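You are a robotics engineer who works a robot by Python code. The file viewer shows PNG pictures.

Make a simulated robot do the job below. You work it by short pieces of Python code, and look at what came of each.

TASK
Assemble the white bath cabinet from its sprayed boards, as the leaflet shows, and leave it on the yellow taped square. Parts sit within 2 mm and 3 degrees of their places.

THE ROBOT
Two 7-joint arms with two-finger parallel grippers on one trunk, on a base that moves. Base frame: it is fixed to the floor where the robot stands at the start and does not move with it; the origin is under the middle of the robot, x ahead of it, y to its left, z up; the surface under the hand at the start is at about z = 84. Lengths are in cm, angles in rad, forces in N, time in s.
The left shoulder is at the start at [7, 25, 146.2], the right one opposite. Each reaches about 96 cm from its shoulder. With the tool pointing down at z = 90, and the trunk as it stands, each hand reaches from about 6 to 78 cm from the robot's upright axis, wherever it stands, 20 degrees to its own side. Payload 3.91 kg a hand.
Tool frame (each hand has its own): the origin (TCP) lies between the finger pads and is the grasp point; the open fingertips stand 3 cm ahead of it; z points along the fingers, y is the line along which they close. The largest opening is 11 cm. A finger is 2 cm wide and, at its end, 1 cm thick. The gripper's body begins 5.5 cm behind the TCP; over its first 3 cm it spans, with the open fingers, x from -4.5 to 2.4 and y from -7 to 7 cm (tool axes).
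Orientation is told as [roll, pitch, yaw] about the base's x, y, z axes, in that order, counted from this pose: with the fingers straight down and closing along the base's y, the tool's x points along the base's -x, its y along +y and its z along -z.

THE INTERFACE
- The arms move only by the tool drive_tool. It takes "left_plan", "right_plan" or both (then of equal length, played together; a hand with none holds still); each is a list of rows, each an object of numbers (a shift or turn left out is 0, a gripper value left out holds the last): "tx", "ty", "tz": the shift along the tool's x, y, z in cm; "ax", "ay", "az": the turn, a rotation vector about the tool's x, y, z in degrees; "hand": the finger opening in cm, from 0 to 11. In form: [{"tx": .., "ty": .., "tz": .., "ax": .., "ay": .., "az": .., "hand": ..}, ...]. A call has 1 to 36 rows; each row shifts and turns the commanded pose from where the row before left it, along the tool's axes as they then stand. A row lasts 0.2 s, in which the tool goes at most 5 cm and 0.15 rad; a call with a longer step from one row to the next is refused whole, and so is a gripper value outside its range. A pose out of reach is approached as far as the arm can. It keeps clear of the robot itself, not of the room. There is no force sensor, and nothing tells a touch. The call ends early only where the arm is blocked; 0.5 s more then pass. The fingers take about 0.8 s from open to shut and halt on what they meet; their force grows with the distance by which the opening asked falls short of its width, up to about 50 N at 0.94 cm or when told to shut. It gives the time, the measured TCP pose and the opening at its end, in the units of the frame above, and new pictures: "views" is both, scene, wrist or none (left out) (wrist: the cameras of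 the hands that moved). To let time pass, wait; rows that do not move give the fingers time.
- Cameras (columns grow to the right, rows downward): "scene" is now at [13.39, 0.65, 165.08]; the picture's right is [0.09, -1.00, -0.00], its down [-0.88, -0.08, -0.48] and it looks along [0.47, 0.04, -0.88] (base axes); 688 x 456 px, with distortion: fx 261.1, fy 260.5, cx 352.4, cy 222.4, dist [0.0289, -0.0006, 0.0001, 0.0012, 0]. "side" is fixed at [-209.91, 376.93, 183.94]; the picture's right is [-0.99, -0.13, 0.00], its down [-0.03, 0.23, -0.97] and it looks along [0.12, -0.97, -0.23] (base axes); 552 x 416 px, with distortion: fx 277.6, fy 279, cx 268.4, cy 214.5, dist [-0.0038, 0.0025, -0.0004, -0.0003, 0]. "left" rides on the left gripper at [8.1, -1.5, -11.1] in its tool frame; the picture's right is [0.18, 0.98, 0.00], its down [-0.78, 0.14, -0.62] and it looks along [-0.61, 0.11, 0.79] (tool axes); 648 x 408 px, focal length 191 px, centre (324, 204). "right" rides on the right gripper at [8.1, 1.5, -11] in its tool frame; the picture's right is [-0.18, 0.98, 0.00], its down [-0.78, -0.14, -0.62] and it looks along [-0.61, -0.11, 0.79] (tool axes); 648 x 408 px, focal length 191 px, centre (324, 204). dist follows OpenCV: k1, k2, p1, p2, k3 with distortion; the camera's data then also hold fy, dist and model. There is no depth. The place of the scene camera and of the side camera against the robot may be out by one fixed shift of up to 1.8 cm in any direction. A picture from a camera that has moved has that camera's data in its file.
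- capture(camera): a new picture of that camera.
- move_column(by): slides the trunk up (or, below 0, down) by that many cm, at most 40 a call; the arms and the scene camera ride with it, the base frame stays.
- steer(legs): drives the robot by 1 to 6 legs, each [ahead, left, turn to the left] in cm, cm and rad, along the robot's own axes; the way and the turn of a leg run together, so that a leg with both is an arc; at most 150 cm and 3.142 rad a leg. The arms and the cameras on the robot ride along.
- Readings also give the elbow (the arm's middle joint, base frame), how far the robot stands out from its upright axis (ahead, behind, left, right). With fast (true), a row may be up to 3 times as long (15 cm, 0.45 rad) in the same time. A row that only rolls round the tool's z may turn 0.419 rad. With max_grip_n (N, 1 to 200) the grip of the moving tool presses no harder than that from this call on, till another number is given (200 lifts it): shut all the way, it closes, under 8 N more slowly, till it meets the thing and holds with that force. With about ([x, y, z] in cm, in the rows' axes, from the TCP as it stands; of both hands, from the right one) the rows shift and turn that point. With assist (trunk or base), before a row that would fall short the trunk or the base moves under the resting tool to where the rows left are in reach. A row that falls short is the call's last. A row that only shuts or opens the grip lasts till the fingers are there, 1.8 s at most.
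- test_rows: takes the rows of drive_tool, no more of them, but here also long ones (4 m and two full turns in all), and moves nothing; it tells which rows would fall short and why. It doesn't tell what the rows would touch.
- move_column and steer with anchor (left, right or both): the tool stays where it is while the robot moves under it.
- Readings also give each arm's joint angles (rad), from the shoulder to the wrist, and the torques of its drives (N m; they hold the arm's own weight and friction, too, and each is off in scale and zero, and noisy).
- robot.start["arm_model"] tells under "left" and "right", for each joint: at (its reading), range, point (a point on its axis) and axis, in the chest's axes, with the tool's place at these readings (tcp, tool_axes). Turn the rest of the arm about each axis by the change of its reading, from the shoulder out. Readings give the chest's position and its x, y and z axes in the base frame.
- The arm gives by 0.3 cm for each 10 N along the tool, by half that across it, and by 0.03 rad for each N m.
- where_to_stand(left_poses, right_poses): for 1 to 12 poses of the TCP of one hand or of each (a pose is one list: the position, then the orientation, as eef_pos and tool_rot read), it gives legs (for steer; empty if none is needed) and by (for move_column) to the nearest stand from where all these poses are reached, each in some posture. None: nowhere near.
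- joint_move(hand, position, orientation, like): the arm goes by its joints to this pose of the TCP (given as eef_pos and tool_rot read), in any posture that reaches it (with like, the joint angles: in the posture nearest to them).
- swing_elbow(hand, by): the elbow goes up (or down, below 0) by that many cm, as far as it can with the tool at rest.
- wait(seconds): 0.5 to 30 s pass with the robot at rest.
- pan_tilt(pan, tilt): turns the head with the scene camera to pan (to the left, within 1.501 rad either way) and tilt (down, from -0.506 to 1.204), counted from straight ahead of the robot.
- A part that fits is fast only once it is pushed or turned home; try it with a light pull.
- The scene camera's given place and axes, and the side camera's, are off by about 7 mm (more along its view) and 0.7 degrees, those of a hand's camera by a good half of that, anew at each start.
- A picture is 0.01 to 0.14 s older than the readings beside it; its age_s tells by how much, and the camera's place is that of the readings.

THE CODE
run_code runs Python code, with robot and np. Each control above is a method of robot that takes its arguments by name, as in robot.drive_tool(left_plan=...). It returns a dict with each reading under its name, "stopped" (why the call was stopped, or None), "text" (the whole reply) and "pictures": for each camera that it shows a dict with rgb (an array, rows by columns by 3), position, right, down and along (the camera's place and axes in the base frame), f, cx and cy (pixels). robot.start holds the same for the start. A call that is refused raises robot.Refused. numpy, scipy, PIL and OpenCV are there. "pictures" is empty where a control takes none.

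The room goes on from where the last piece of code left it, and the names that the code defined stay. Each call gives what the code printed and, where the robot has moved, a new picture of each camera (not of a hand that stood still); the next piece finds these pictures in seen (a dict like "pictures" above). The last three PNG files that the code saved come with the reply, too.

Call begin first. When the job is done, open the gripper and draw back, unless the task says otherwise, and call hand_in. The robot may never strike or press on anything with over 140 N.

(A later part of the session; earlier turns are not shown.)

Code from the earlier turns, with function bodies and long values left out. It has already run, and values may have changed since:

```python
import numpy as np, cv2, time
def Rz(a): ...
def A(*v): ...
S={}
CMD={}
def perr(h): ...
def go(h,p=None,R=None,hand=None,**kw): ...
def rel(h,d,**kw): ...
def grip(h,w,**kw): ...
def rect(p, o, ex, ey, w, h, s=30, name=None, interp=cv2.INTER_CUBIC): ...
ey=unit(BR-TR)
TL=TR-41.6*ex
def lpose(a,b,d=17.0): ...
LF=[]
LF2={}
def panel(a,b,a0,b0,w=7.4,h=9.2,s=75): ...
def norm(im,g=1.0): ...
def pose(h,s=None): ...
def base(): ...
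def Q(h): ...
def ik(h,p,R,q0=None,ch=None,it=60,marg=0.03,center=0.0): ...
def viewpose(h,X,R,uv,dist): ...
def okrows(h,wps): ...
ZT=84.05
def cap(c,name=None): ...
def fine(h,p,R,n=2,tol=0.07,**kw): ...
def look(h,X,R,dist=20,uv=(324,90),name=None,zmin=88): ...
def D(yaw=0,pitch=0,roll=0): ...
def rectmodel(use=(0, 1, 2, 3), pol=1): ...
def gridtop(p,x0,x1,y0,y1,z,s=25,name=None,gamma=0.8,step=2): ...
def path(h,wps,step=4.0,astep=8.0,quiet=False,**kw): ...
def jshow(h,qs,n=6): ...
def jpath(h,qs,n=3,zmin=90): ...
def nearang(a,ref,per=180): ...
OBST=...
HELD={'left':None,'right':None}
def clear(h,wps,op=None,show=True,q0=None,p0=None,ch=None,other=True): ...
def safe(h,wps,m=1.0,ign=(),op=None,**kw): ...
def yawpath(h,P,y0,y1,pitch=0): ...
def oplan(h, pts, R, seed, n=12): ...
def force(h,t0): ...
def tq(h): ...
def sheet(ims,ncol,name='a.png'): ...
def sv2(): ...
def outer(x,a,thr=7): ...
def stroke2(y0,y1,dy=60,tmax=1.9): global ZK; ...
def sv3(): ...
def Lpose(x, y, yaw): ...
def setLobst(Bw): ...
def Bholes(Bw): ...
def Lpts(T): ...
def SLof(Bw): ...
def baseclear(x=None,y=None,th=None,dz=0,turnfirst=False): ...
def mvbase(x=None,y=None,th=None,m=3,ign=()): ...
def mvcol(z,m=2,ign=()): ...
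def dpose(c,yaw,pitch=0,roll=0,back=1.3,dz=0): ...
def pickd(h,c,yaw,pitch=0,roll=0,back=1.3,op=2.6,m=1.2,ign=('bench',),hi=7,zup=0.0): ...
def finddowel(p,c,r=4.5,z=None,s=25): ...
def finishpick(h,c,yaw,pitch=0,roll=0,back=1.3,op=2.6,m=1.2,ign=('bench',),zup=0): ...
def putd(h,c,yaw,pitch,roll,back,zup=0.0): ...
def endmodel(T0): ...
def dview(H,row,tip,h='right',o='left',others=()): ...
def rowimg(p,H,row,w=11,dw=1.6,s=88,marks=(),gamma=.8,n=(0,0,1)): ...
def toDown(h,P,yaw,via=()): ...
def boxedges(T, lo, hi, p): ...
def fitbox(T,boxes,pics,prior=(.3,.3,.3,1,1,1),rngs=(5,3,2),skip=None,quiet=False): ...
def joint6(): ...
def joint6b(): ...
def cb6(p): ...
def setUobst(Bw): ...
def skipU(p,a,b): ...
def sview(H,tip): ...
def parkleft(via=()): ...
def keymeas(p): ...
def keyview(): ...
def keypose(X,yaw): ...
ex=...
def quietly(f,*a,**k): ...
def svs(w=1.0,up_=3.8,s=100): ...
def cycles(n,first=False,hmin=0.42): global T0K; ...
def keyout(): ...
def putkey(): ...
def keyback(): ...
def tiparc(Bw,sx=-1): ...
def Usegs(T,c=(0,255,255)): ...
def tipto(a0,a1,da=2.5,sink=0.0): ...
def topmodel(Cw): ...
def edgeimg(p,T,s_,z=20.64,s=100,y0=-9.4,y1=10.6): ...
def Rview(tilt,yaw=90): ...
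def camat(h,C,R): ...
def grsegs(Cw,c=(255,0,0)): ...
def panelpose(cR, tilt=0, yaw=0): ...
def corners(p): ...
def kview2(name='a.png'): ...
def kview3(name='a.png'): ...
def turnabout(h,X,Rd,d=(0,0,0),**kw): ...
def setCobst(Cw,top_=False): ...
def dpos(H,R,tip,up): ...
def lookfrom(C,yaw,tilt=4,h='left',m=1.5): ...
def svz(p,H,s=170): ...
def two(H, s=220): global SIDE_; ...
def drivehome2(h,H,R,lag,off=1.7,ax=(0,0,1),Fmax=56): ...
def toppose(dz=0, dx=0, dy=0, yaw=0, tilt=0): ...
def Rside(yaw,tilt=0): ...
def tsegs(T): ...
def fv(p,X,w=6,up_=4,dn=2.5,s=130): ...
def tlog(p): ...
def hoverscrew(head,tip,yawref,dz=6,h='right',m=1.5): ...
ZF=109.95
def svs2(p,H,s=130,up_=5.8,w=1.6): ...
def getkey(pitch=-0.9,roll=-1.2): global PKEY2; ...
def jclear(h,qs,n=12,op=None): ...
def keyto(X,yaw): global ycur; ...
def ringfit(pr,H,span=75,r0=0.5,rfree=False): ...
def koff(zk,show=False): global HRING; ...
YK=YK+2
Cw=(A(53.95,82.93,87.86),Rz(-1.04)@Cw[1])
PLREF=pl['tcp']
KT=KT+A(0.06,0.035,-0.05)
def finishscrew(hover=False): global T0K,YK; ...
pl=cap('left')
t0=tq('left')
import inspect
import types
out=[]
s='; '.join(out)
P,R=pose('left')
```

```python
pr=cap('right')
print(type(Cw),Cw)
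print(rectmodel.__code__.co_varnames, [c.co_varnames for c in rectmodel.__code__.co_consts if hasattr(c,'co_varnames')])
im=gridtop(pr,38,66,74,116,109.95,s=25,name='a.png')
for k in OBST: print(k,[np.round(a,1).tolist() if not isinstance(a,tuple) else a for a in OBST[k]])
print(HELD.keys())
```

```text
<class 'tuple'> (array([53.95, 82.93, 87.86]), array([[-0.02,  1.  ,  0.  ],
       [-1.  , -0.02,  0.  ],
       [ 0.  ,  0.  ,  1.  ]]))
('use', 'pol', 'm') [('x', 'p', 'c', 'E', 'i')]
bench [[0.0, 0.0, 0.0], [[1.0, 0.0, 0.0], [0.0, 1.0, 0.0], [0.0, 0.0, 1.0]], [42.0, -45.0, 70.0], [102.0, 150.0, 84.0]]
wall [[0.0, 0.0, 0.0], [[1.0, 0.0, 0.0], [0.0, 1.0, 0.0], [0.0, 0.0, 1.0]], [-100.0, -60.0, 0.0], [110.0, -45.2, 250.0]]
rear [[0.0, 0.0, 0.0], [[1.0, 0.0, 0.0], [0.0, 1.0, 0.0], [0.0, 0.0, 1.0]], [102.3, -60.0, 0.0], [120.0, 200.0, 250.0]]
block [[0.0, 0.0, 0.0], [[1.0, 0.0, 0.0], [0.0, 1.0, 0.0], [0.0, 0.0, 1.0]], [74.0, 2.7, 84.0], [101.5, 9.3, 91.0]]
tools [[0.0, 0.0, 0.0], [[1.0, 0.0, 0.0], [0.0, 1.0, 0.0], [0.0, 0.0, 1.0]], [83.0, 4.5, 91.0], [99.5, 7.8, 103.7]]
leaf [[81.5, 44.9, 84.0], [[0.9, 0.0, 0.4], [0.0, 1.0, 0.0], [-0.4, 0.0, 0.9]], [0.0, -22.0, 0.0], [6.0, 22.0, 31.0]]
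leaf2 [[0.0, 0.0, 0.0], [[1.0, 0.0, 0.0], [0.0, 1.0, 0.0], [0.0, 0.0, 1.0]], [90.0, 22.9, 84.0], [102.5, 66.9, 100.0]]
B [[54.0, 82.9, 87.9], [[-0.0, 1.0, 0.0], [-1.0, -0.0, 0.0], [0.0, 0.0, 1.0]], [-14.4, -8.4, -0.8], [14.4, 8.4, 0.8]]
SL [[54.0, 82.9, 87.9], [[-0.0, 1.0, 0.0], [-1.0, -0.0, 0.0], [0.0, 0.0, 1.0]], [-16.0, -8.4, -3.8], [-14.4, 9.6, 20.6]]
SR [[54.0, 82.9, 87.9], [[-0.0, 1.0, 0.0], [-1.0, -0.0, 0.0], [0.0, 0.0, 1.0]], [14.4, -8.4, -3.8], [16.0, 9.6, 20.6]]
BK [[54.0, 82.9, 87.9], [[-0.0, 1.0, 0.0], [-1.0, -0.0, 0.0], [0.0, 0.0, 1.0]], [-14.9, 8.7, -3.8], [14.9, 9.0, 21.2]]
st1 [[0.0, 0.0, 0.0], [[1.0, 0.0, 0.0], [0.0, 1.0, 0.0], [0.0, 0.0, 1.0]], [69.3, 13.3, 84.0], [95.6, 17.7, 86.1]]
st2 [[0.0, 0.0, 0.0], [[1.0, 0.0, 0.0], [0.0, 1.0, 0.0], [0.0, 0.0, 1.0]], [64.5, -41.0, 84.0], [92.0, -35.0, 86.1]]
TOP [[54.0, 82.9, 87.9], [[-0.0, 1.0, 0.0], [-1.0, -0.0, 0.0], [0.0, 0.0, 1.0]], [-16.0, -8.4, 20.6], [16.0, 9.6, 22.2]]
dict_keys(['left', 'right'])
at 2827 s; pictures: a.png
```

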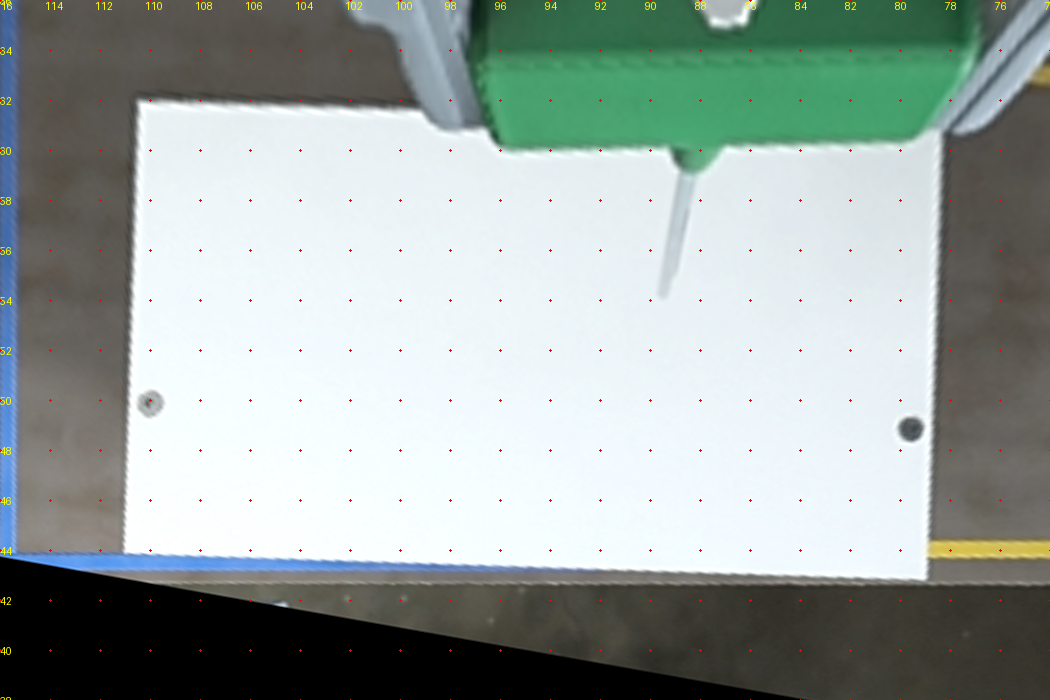

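```python
R0c=np.array([[0,1,0],[-1,0,0],[0,0,1.]])
Cw=(A(51.8,94.72,87.86),Rz(np.radians(-1.9))@R0c)
setCobst(Cw,True)
import dis
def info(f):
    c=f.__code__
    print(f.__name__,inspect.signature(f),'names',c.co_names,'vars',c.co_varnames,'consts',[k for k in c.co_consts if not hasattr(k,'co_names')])
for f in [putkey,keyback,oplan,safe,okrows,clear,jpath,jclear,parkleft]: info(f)
b=base()
Rpk=Rview(30,-72); Ppk=A(b[0]+44,b[1]+24,140)
w=oplan('left',[A(36,114,112),A(36,120,128),Ppk],Rpk,[1.16,1.3,-0.99,2.3,-1.08,0.7,-0.51])
print(type(w),len(w))
```

```text
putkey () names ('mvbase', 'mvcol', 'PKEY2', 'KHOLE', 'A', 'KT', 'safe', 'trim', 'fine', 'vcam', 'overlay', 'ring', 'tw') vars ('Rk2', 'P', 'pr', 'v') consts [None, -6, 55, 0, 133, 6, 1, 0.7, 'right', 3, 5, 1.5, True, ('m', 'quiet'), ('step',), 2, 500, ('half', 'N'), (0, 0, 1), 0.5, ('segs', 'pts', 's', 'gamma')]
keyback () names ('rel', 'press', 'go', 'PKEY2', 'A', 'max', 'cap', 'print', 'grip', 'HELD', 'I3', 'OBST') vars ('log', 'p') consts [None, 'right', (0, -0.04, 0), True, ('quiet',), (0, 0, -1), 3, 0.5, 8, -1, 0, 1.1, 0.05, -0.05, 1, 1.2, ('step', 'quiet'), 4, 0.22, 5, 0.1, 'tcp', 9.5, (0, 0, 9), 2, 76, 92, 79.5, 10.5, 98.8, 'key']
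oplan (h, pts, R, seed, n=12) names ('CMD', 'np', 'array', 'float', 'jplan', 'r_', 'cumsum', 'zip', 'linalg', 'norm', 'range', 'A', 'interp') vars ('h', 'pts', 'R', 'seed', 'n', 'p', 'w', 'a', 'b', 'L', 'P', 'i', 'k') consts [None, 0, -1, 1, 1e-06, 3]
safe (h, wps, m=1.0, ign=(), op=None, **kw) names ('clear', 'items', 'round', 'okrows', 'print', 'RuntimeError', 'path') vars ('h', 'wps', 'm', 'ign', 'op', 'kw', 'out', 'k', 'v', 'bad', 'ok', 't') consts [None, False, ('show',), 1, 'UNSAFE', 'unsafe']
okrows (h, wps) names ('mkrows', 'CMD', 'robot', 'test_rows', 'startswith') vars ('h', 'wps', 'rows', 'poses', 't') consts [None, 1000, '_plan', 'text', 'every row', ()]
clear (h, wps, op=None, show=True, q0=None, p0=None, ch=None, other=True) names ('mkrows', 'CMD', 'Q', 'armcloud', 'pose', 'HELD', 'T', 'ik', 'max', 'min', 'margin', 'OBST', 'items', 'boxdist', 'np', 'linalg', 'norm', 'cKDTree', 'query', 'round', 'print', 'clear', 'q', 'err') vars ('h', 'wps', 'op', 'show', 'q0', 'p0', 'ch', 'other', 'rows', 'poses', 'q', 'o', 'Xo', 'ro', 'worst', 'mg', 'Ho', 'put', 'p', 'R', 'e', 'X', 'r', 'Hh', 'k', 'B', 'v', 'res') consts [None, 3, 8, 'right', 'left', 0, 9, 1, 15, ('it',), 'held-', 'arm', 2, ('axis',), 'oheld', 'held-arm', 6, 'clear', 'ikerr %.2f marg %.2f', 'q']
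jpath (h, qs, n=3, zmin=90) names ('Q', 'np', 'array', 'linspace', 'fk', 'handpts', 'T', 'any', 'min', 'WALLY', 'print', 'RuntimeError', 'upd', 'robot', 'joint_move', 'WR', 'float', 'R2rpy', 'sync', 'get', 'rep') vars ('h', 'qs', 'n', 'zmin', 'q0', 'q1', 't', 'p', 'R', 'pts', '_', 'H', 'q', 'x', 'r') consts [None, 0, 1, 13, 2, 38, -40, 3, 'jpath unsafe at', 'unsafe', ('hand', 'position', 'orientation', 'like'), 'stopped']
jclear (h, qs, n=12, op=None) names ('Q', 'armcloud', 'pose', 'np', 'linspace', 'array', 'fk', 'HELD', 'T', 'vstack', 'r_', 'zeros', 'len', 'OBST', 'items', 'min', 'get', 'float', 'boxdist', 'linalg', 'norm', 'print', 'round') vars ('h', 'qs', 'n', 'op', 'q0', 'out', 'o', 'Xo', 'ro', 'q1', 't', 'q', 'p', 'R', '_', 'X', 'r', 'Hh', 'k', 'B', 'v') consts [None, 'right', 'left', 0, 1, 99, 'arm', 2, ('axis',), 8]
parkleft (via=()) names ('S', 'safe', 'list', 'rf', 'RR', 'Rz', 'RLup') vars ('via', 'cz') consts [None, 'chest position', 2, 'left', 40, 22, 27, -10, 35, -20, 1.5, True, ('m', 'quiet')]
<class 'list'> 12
at 2827 s; pictures: none, as the robot has not moved
```

```python
print(okrows('left',w)); clear('left',w)
```

```text
(False, 'left hand would fall short: row 9, 10, 11, 12 (row 9: joint 5 at its end (1 is at the shoulder); short by 2.0 cm and 0.07 rad; another posture of the arm reaches the last pose; with assist the robot looks for a place from which the rows are in reach)')
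clear {'SL': 2.4, 'TOP': 3.0} ikerr 16.58 marg 0.03 q [ 2.41  1.15 -2.54  2.3  -2.83 -0.23  1.3 ]
at 2827 s; pictures: scene, side
```

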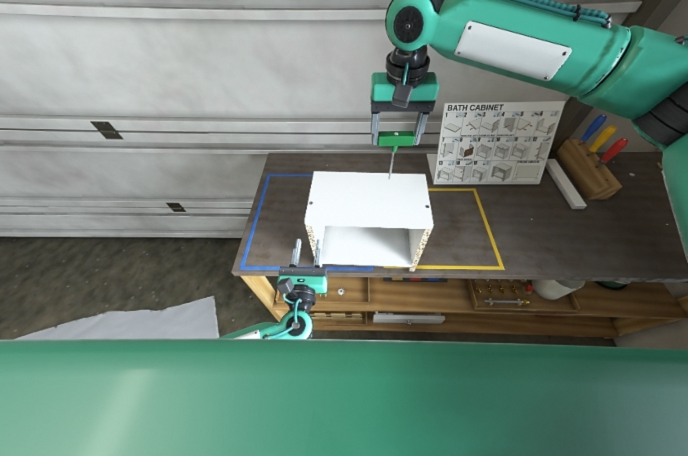

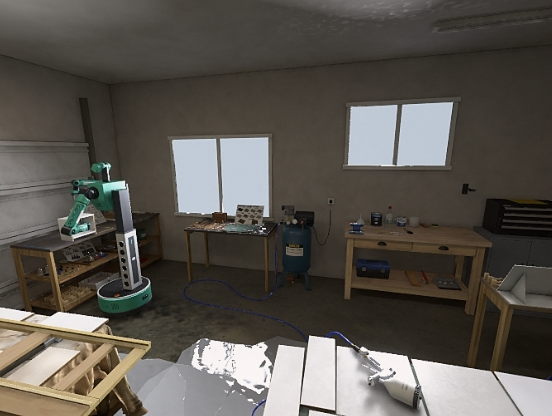

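```python
mvbase(-20,96.9,0,m=1.5)
b=base(); Ppk=A(b[0]+44,b[1]+24,140)
res=ik('left',Ppk,Rpk,q0=np.array([1.16,1.3,-0.99,2.3,-1.08,0.7,-0.51]))
print(res)
qpk=res[0]
jshow('left',[qpk]); jclear('left',[qpk])
```

```text
baseW [-20.35  96.79   0.14]
(array([ 1.18,  1.45, -0.93,  2.27, -0.94,  0.86, -0.58]), np.float64(8.675528309608864e-08))
[ 31.32 110.81 110.97] z [ 0.95 -0.3   0.13] x [-0.12  0.06  0.99] minz 103.0 elb [ -4. 149. 114.] wr [ 13. 117. 109.]
[ 34.5  111.03 118.11] z [ 0.82 -0.55  0.13] x [-0.11  0.07  0.99] minz 110.0 elb [ -1. 152. 120.] wr [ 19. 122. 116.]
[ 34.9  111.96 125.01] z [ 0.66 -0.75  0.06] x [-0.07  0.02  1.  ] minz 118.5 elb [  0. 156. 126.] wr [ 22. 126. 124.]
[ 32.91 113.84 131.11] z [ 0.5  -0.86 -0.09] x [-0.   -0.1   0.99] minz 126.8 elb [ -1. 158. 132.] wr [ 23. 130. 133.]
[ 29.01 116.8  136.13] z [ 0.37 -0.89 -0.28] x [ 0.07 -0.28  0.96] minz 133.2 elb [ -3. 160. 137.] wr [ 22. 134. 142.]
[ 23.65 120.79 140.  ] z [ 0.27 -0.82 -0.5 ] x [ 0.15 -0.48  0.87] minz 137.6 elb [ -7. 161. 141.] wr [ 19. 136. 150.]
{'TOP': 7.3}
at 2829 s; pictures: scene, right, left, side
```

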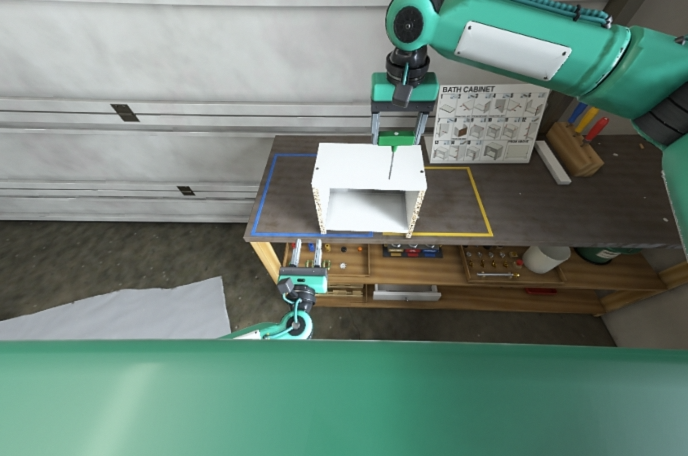

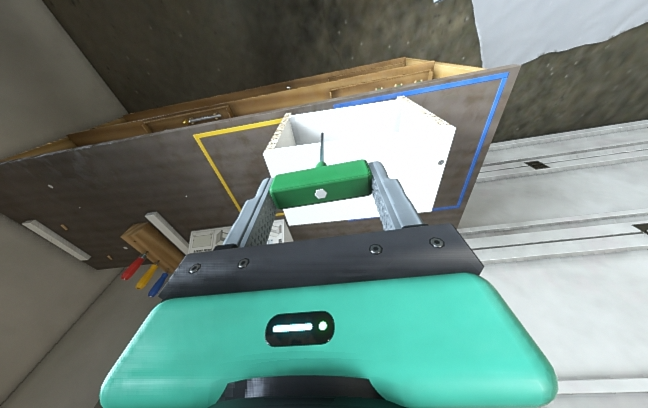

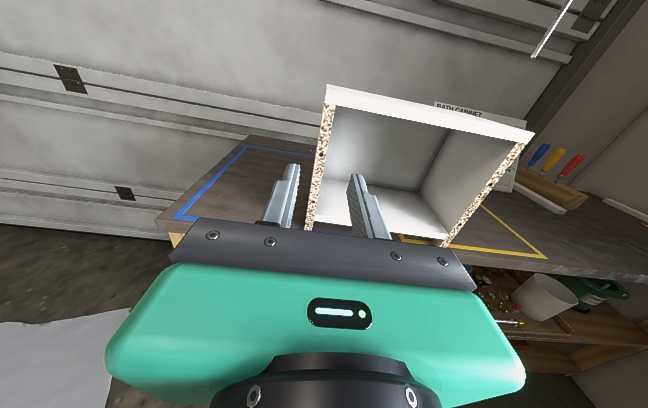

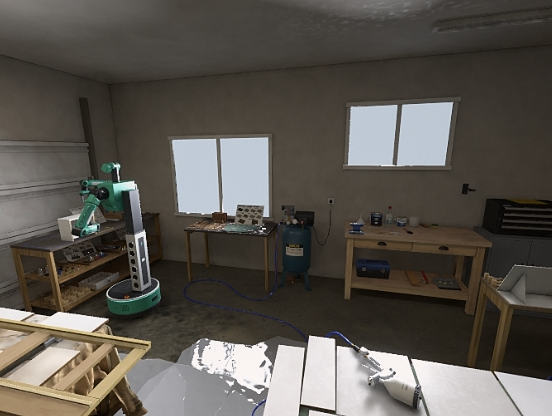

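```python
jpath('left',[qpk])
print(pose('right')[0].round(2), PKEY2, KT)
putkey()
```

```text
left pos [ 23.83 120.76 139.99] err [0. 0. 0.] aerr [0. 0. 0.] open 4.18 q [ 1.11  1.46 -0.86  2.29 -0.94  0.85 -0.57] elb [ -8. 161. 141.]
[ 38.78  90.38 130.59] (array([77.42,  6.23, 98.23]), array([[-1.  , -0.06,  0.07],
       [-0.06,  1.  , -0.01],
       [-0.07, -0.01, -1.  ]])) [ 0.5   0.01 13.65]
baseW [-6.25 54.77  0.77]
chest z 133.12
baseW [ 6.22 55.26  0.14]
right fine [ 77.16   6.36 105.41] e [-0.09  0.04  0.08] [ 0.03  0.12 -0.21]
at 2848 s; pictures: scene, right, left, side, a.png
```

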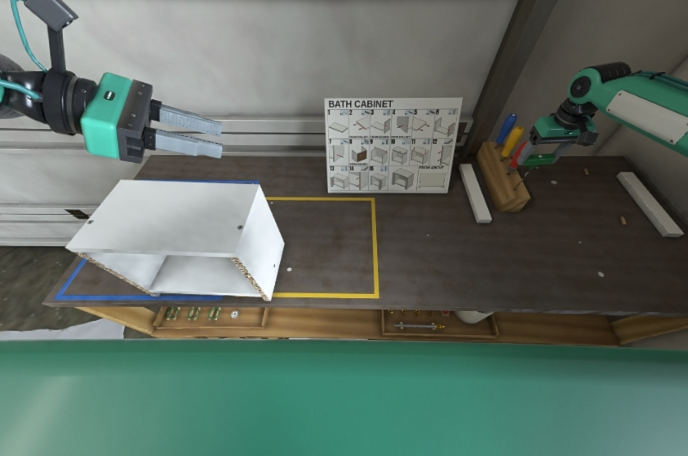

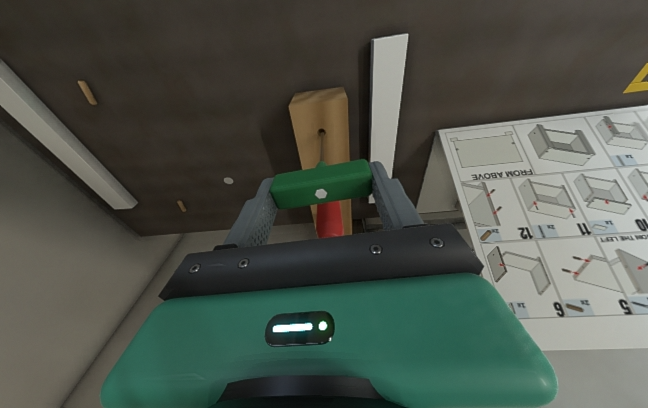

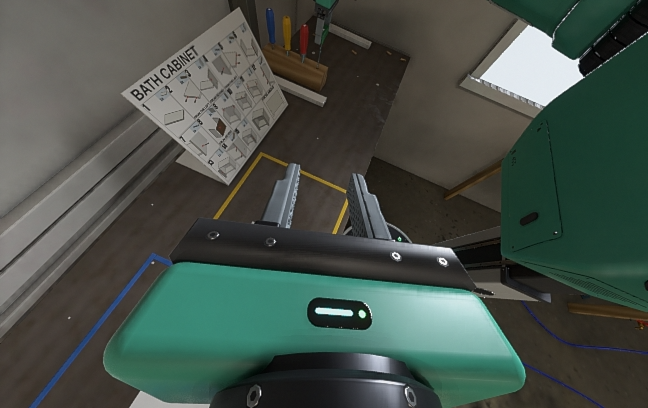

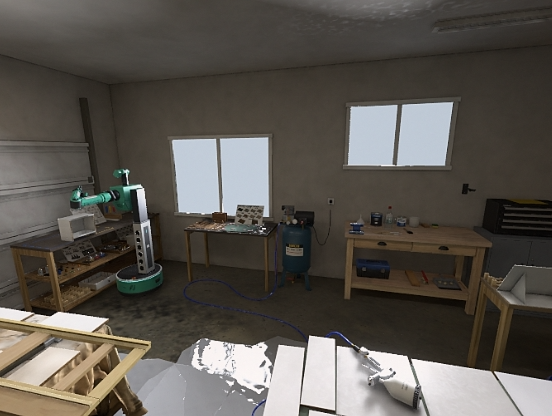

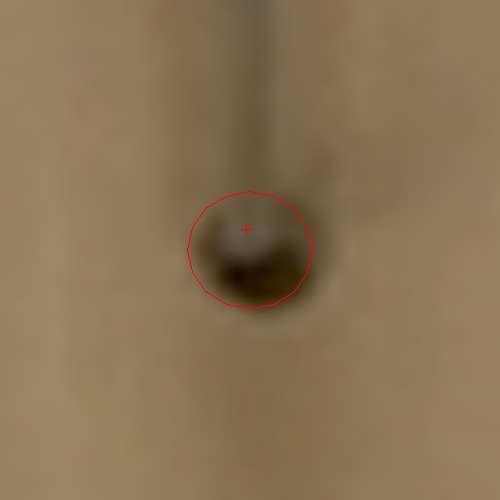

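```python
rel('right',(0,-0.08,0),quiet=True)
keyback()
print(pose('right')[0].round(2))
```

```text
press (travel,lag,N) [(0.57, -0.07, 2), (0.93, 0.07, 2), (1.48, 0.02, 1)]
press (travel,lag,N) [(0.21, 0.01, 2), (0.4, 0.04, 0), (0.4, 0.26, 2), (0.48, 0.4, 9)]
[-0.05  0.09 -0.05]
right opening 9.51
[ 77.37   6.25 106.98]
at 2857 s; pictures: scene, right, side
```

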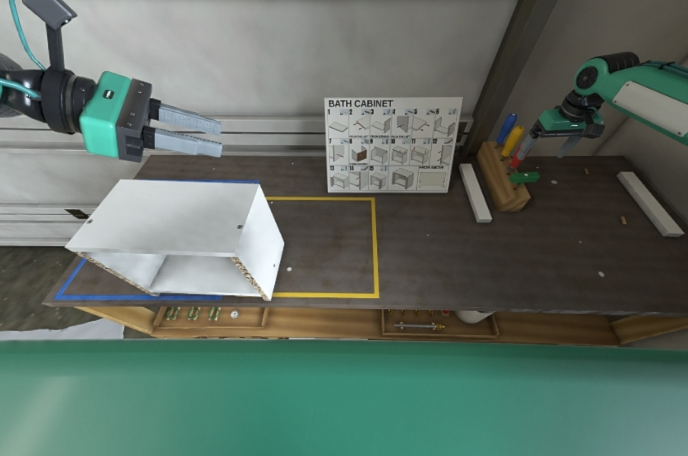

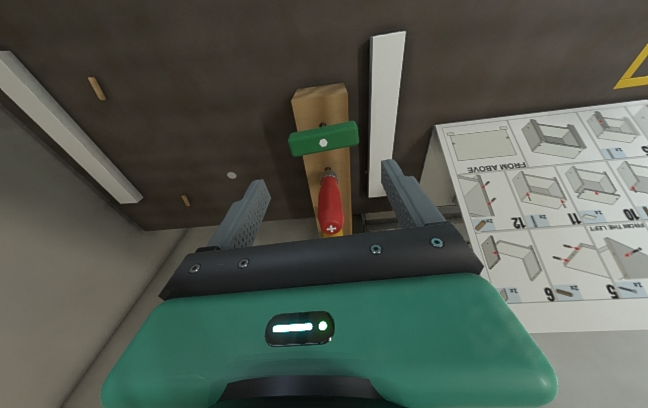

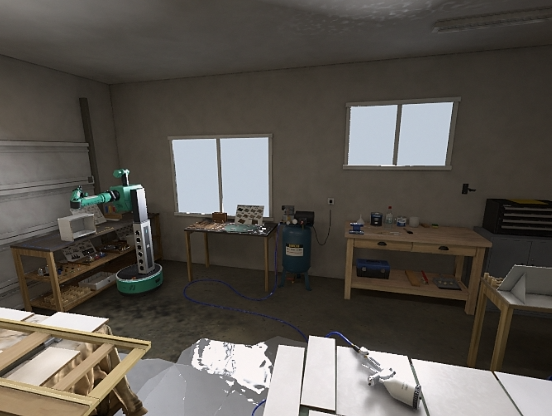

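```python
print(type(LF),len(LF),type(LF2),len(LF2))
try: print(list(LF.keys()),list(LF2.keys()))
except Exception as e: print(e)
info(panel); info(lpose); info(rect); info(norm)
import os; print([f for f in os.listdir('.') if f.endswith('png')][:60])
```

```text
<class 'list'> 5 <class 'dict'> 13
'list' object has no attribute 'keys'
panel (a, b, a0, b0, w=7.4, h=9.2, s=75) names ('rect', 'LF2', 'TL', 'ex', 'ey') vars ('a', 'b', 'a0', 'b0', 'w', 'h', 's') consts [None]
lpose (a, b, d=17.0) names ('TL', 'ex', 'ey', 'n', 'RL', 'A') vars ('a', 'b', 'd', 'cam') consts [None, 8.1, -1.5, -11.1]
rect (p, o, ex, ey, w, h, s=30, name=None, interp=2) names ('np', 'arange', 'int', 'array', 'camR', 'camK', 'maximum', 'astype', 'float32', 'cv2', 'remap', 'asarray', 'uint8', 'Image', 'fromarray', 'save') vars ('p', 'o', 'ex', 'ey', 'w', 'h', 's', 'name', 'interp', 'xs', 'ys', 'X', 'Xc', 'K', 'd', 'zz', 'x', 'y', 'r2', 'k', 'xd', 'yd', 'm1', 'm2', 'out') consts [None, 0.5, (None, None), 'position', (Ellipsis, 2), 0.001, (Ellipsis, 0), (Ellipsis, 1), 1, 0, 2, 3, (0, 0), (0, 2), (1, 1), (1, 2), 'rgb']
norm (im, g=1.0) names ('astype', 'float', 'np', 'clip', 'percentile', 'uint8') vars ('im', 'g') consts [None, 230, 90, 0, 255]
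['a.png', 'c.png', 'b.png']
at 2857 s; pictures: none, as the robot has not moved
```

```python
print(list(LF2.keys()))
ks=list(LF2.keys())
ims=[]
for k in ks:
    try:
        im=rect(LF2[k],TL+ex*(k[0]-4.2)+ey*(k[1]-5),ex,ey,8.4,10,s=30)
        ims.append(norm(im))
    except Exception as e: print(k,e)
sheet(ims,5)
```

```text
[(8, 9), (21, 9), (35, 9), (35, 17.5), (28, 17.5), (21, 17.5), (14, 17.5), (8, 17.5), (8, 25.5), (14, 25.5), (21, 25.5), (28, 25.5), (35, 25.5)]
at 2857 s; pictures: a.png
```

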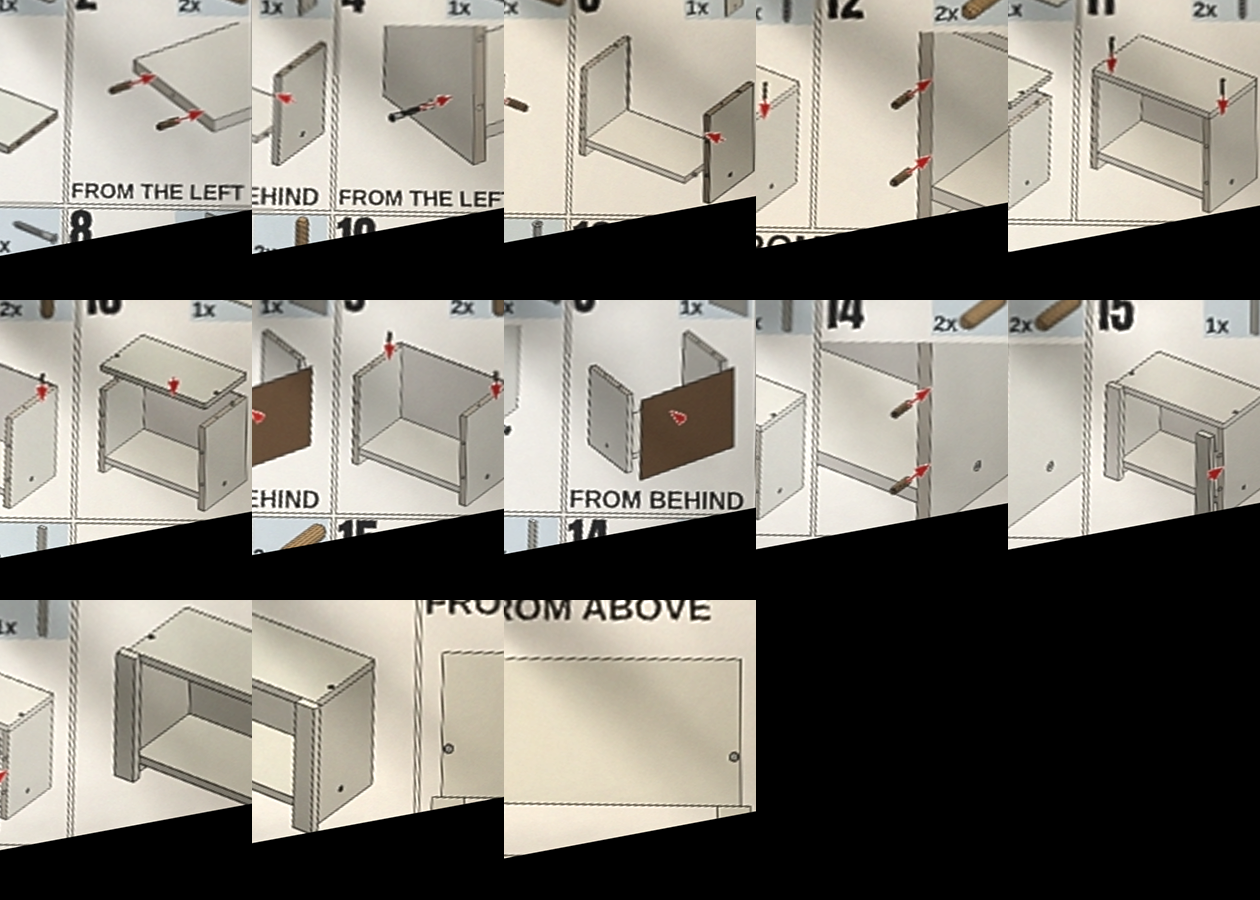

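```python
ims=[]
for k,(a0,b0) in [((35,17.5),(33.5,12.5)),((8,25.5),(0.5,20.5)),((14,25.5),(8,20.5)),((21,25.5),(15,20.5)),((28,25.5),(22.3,20.5)),((35,25.5),(30,20.5))]:
    im=rect(LF2[k],TL+ex*a0+ey*b0,ex,ey,11,9,s=40); ims.append(norm(im))
sheet(ims,3)
```

```text
at 2857 s; pictures: a.png
```

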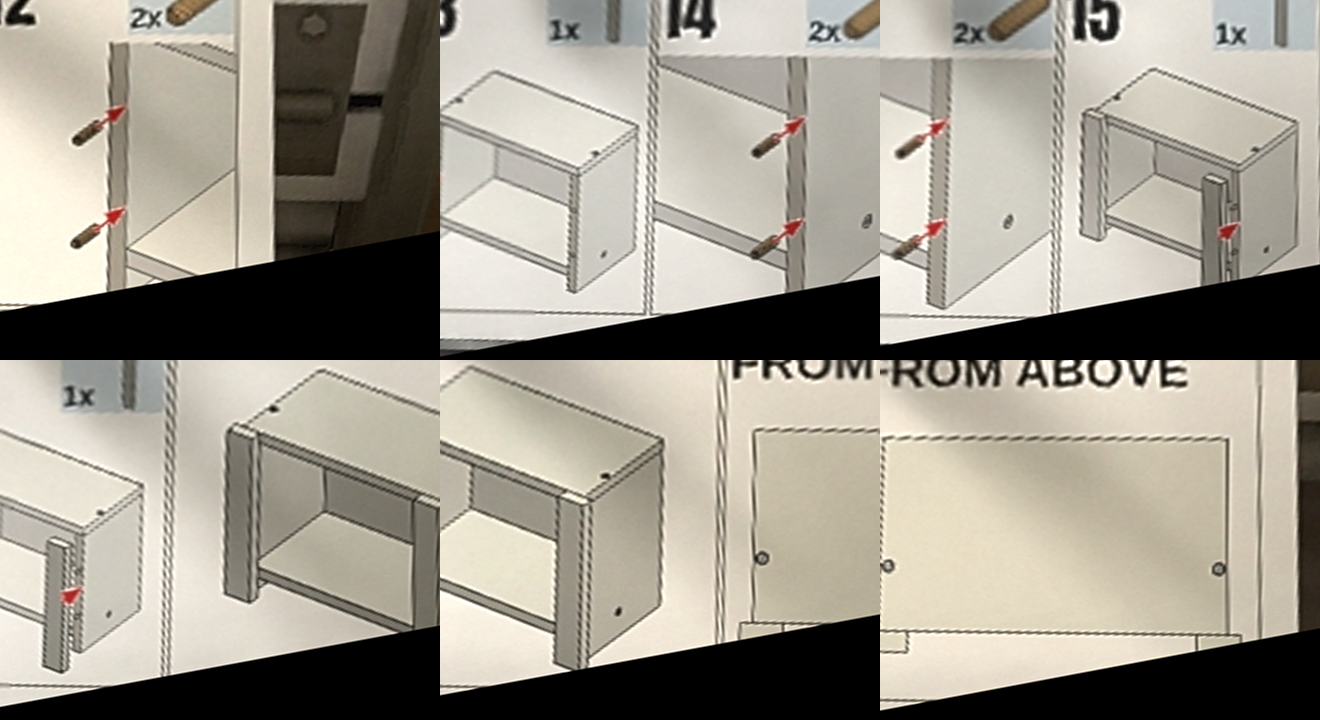

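```python
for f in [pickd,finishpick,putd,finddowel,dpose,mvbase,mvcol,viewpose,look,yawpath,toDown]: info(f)
print(OBST['key'])
```

```text
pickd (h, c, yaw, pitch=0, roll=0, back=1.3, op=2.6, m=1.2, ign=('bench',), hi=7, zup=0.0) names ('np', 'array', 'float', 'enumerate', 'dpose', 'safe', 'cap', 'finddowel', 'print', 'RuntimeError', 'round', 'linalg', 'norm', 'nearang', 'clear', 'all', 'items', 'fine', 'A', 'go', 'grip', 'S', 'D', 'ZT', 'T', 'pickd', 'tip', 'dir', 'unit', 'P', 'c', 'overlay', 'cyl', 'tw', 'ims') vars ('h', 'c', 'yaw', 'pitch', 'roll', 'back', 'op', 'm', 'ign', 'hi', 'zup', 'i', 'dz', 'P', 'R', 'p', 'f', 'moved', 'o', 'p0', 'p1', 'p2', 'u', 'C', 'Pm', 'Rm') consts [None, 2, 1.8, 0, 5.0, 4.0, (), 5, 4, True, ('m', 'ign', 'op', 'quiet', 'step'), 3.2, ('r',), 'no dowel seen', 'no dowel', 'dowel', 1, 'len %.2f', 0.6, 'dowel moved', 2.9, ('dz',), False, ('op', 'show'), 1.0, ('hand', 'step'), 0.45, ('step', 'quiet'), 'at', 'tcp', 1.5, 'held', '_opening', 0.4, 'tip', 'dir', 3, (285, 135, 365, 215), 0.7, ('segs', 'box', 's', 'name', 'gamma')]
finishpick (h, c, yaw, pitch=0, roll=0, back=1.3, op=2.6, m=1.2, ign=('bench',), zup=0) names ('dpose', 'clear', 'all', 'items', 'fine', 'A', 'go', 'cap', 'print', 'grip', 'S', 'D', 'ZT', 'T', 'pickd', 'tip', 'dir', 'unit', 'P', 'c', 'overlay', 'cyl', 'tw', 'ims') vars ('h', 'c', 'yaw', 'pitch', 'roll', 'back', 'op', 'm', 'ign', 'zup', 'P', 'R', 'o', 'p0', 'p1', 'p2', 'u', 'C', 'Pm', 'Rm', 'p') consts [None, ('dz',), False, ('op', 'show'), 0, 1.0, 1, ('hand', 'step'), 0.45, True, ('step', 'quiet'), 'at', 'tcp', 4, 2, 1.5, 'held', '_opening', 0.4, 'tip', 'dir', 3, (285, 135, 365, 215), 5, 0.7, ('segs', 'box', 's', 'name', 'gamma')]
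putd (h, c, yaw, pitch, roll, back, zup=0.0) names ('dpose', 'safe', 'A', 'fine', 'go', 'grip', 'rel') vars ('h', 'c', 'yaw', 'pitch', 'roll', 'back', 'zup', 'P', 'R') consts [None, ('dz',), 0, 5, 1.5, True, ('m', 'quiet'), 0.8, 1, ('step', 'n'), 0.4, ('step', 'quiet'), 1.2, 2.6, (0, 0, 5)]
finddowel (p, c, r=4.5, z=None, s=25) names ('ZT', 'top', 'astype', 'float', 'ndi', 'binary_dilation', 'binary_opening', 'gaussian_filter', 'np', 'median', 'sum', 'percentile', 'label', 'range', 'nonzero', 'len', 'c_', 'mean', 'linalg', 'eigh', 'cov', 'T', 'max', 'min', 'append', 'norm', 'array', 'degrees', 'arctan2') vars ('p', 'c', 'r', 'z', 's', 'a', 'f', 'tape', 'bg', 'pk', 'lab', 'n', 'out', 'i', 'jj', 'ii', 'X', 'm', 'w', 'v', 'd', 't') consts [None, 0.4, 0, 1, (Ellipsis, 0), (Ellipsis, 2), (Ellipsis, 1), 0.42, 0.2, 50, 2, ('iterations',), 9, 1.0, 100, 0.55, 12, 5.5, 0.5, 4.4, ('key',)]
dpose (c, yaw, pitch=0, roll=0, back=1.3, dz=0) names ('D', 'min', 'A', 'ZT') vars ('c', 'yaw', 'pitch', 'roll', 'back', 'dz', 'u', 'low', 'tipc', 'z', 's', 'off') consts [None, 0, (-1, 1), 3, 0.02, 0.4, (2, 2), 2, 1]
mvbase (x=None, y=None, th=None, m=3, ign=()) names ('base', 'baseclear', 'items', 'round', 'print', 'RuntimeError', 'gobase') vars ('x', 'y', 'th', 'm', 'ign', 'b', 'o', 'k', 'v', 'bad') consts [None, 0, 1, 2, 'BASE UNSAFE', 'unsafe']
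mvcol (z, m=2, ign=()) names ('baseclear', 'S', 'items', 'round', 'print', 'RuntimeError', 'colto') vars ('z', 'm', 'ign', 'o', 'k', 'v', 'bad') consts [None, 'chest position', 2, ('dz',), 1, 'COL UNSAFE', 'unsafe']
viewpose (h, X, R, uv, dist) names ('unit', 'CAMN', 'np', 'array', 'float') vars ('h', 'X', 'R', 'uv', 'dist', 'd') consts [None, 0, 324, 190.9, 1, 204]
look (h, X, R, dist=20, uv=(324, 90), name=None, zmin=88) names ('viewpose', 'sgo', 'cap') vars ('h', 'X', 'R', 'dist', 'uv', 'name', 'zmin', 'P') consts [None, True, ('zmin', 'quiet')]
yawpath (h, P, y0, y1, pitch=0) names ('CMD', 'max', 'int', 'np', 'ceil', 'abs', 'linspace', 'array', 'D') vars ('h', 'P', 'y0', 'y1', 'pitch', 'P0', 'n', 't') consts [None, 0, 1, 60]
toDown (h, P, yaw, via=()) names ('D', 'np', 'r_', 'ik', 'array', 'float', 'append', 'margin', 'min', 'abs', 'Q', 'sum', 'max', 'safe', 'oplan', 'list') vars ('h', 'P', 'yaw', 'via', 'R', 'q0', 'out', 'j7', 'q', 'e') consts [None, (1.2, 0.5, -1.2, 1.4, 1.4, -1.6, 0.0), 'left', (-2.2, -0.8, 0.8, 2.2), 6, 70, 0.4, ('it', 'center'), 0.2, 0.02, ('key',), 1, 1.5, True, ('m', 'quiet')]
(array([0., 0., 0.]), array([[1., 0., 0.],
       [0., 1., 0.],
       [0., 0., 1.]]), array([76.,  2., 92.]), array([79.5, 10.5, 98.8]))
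at 2857 s; pictures: none, as the robot has not moved
```

```python
P,R=pose('right')
safe('right',[(A(74,6,114),R),(A(60,8,114),D(-20))],m=1.5,quiet=True)
mvbase(4,40,0,m=1.5); mvcol(128)
print(pose('right')[0].round(1),Q('right').round(2))
w=[(A(56,-20,104),D(-55)),(A(52,-34,98),D(-90))]
print(okrows('right',w)); clear('right',w,op=5)
w+= [(A(53.9,-39.2,92),D(-90)),(A(53.9,-39.2,87.1),D(-90))]
print(okrows('right',w)); clear('right',w,op=5)
w+= [(A(45.3,-38.8,87.1),D(-90))]
print(okrows('right',w)); clear('right',w,op=5)
```

```text
baseW [ 4.24 39.27  0.25]
chest z 128.06
[ 57.5  -7.9 108.7] [ 1.44  1.3  -1.42  1.8   1.54 -1.6   0.85]
(True, 'every row is in reach')
clear {} ikerr 0.00 marg 0.43 q [ 1.26  1.46 -1.51  1.27  1.61 -1.32  1.38]
(True, 'every row is in reach')
clear {'bench': 0.0, 'wall': 0.8} ikerr 0.00 marg 0.43 q [ 1.09  1.24 -1.56  0.84  1.76 -1.14  1.13]
(True, 'every row is in reach')
clear {'bench': 0.0, 'wall': 0.8} ikerr 0.00 marg 0.43 q [ 1.02  1.47 -1.59  1.15  1.77 -1.03  1.2 ]
at 2863 s; pictures: scene, right, left, side
```

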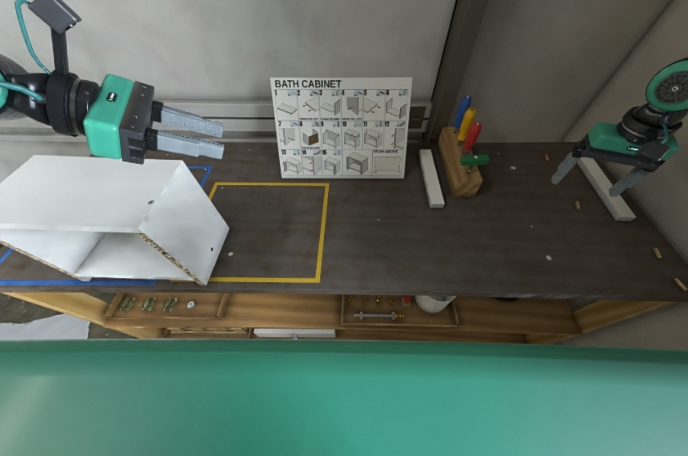

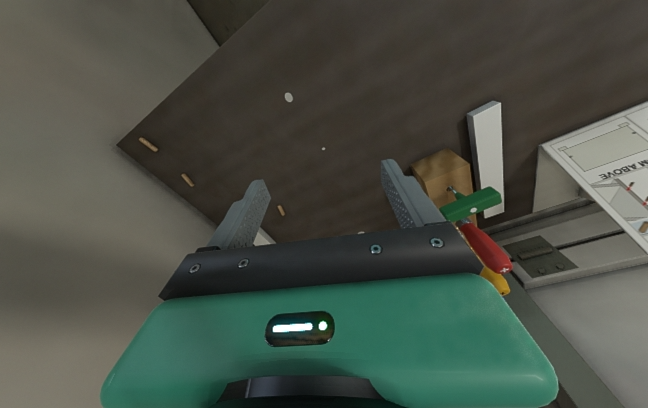

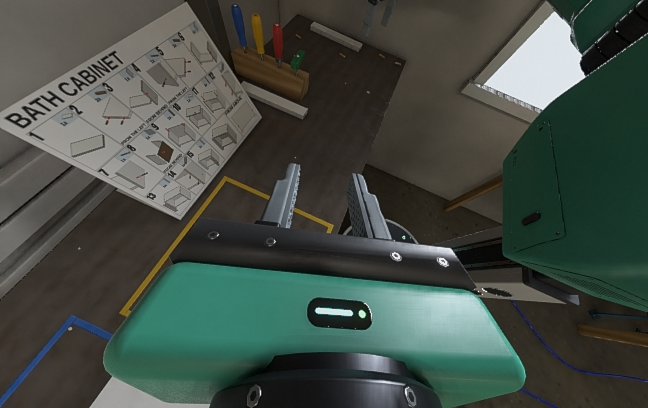

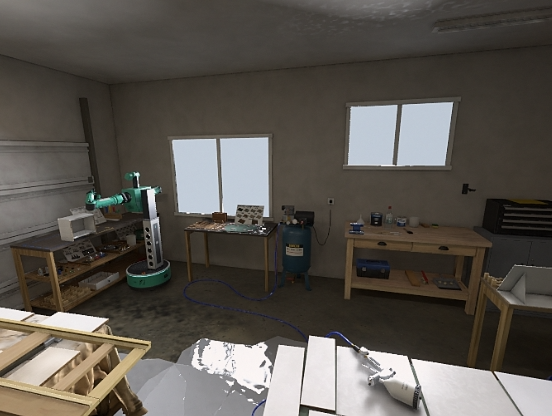

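```python
grip('right',5.0)
safe('right',[(A(56,-20,104),D(-55)),(A(50,-36,95),D(-90,-10))],m=1.5,quiet=True)
pr=cap('right')
for c in [(53.9,-39.2),(45.3,-38.8)]:
    print(finddowel(pr,A(*c),r=3.2))
gridtop(pr,41,60,-48,-28,ZT+0.4,s=40,name='a.png');
```

```text
right opening 4.97
(array([ 53.86, -39.2 ]), np.float64(166.69920772554858), np.float64(3.1425046577419327))
(array([ 45.17, -38.87]), np.float64(-172.07762550814616), np.float64(3.144328910303203))
at 2867 s; pictures: scene, right, side, a.png
```

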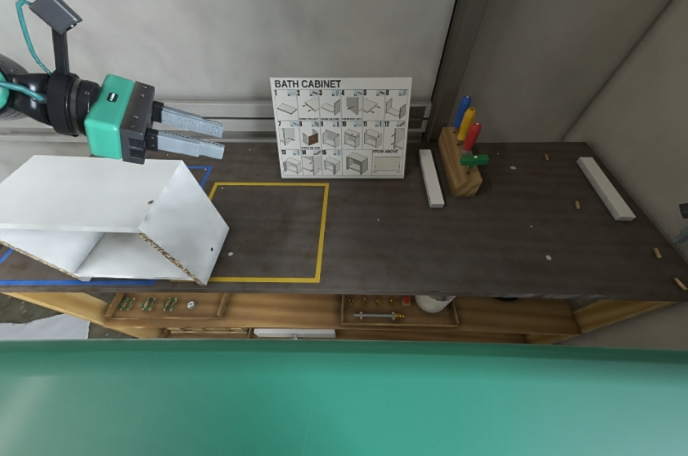

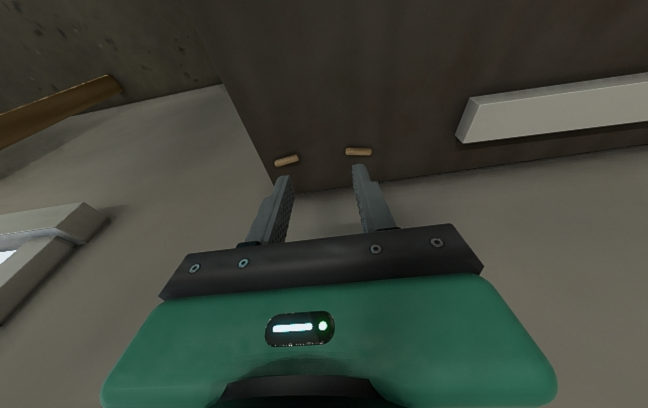

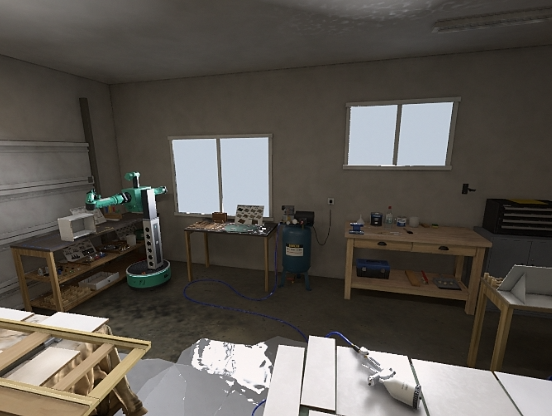

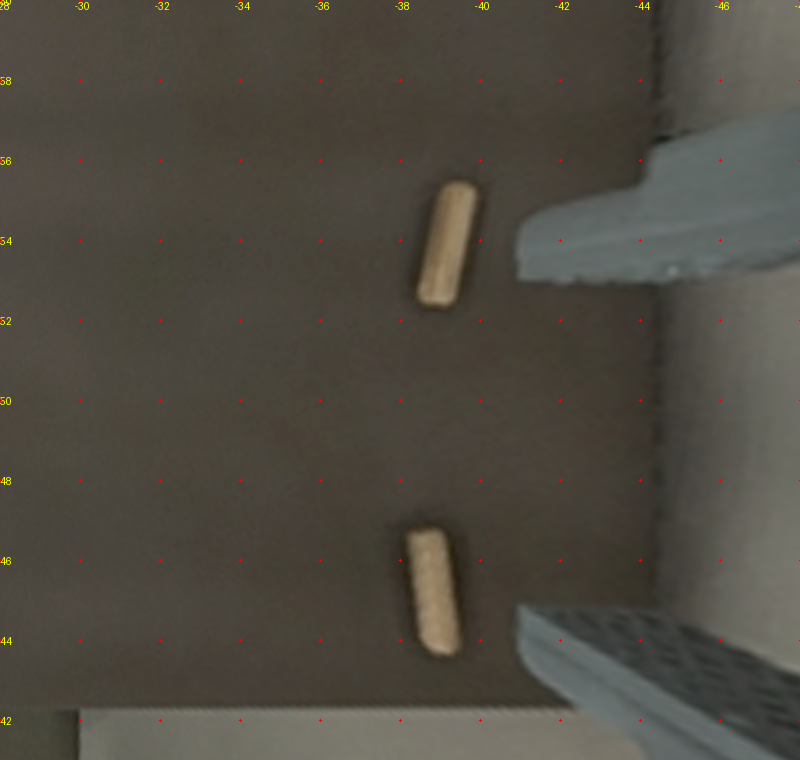

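```python
def endpose(c,ang,pitch=-12,dz=0):
    R=D(-90+ang,pitch)
    tipc=A(c[0],c[1],0)-R[:,0]*0.3
    low=min(R[2,0],-R[2,0])
    tipc[2]=ZT+0.03-low+dz
    return tipc-3*R[:,2],R
def pickend(c,ang,pitch=-12):
    P,R=endpose(c,ang,pitch)
    print(P.round(2),R[:,2].round(2))
    clear('right',[(P+A(0,0,4),R),(P,R)],op=4.6)
    safe('right',[(P+A(0,0,4),R,4.6)],m=1.2,ign=('bench',),op=4.6,quiet=True)
    fine('right',P+A(0,0,1.2),R)
    go('right',P,R,step=0.45,quiet=True)
    print(perr('right'))
    grip('right',0,max_grip_n=20)
    rel('right',(0,1,4),quiet=True)
    print('opening',S['right_opening'])
    return P,R
PE=pickend((53.86,-39.2),-13)
```

```text
[ 53.93 -38.88  87.22] [-0.05 -0.2  -0.98]
clear {'bench': 0.0, 'wall': 1.9} ikerr 0.00 marg 0.80 q [ 1.06  1.27 -1.51  1.    1.45 -1.13  1.6 ]
right fine [ 53.96 -38.87  88.38] e [ 0.02  0.01 -0.05] [ 0.08  0.   -0.43]
(array([-0.  ,  0.02,  0.04]), array([ 0.07, -0.07, -0.5 ]))
right opening 2.93
opening 2.91
at 2874 s; pictures: scene, right, side
```

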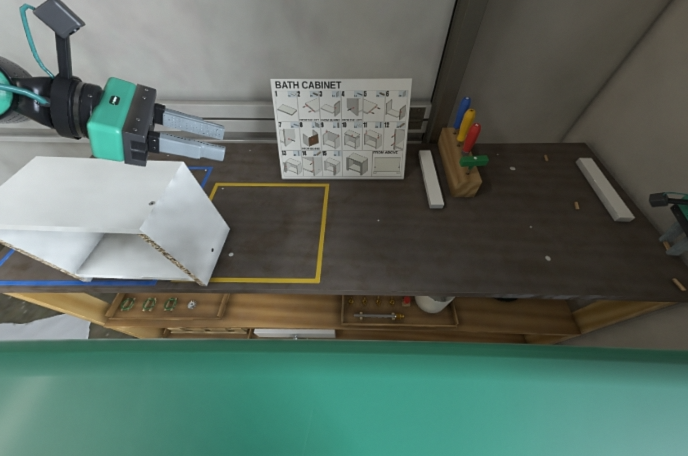

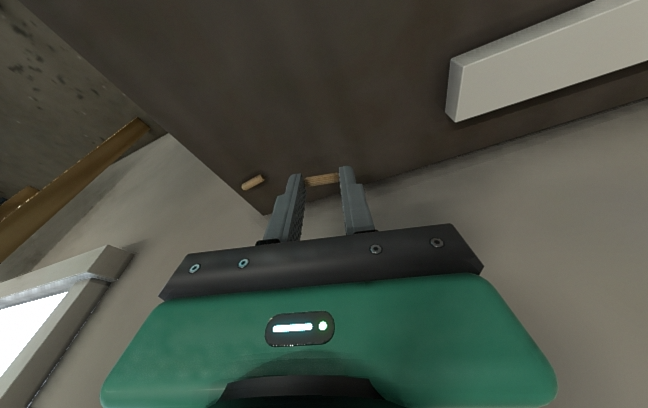

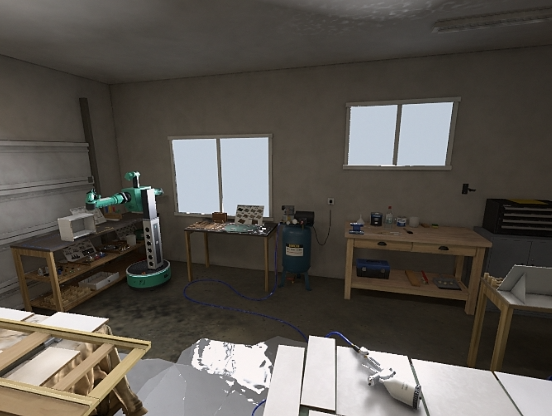

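```python
def putend(c,ang,pitch=-12,test=False):
    P,R=endpose(c,ang,pitch)
    w=[(A(55,-28,99),D(-90,pitch)),(A(58,0,101),D(-80,pitch)),(P+A(0,0,6),R)]
    if test:
        print(okrows('right',w+[(P,R)])); clear('right',w); return
    safe('right',w,m=1.5,quiet=True)
    fine('right',P+A(0,0,1.0),R)
    go('right',P+A(0,0,0.03),R,step=0.4,quiet=True)
    grip('right',3.5); grip('right',4.6)
    rel('right',(0,0,6),quiet=True)
putend((60,42),15,test=True)
```

```text
(True, 'every row is in reach')
clear {'bench': 5.6, 'wall': 5.1} ikerr 0.00 marg 0.30 q [ 1.21  0.14 -1.54  1.46  1.12 -1.7   2.64]
at 2874 s; pictures: scene, side
```

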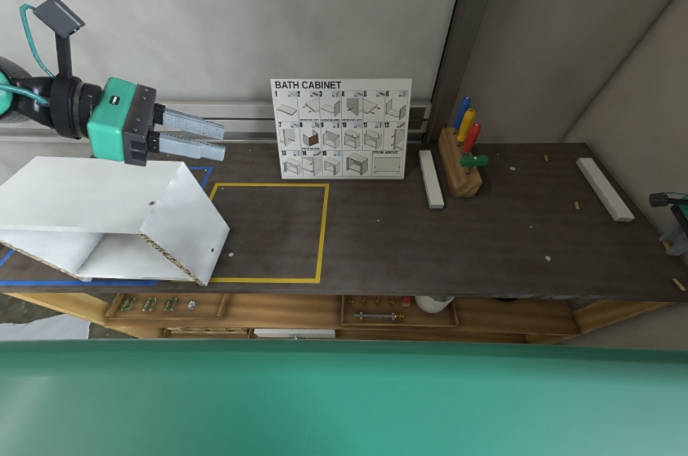

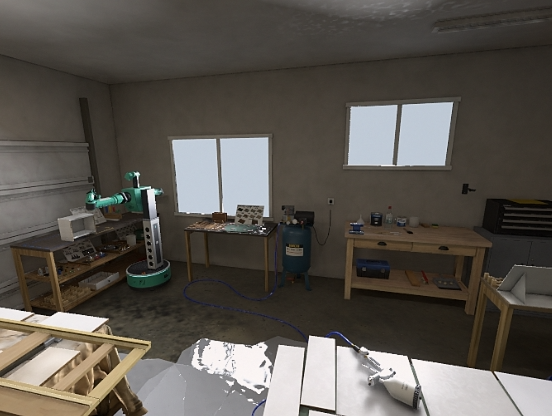

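```python
putend((60,42),15)
pr=cap('right'); print(finddowel(pr,A(60,42),r=3.2))
safe('right',[(A(58,0,101),D(-80,-12)),(A(50,-28,99),D(-85,-12)),(A(46,-36,94),D(-82,-12))],m=1.5,quiet=True)
pr=cap('right'); f2=finddowel(pr,A(45.2,-38.9),r=3.2); print(f2)
ang=nearang(f2[1],0); 
PE=pickend(f2[0],ang)
```

```text
right fine [59.89 42.4  88.25] e [-0.02  0.08  0.03] [-0.1   0.01 -0.19]
right opening 3.47
right opening 4.58
(array([60.2 , 41.96]), np.float64(-165.38019660127117), np.float64(3.114885172601852))
(array([ 45.11, -38.86]), np.float64(-171.6545852818366), np.float64(3.1286647275120822))
[ 45.06 -38.53  87.22] [ 0.03 -0.21 -0.98]
clear {'bench': 0.0, 'wall': 2.6} ikerr 0.00 marg 0.95 q [ 0.96  1.51 -1.56  1.31  1.45 -0.93  1.34]
right fine [ 45.06 -38.59  88.41] e [-0.01 -0.06 -0.01] [-0.18 -0.2  -0.12]
(array([-0.16, -0.22, -0.02]), array([-0.14, -0.08, -0.13]))
right opening 2.91
opening 2.91
at 2896 s; pictures: scene, right, side
```

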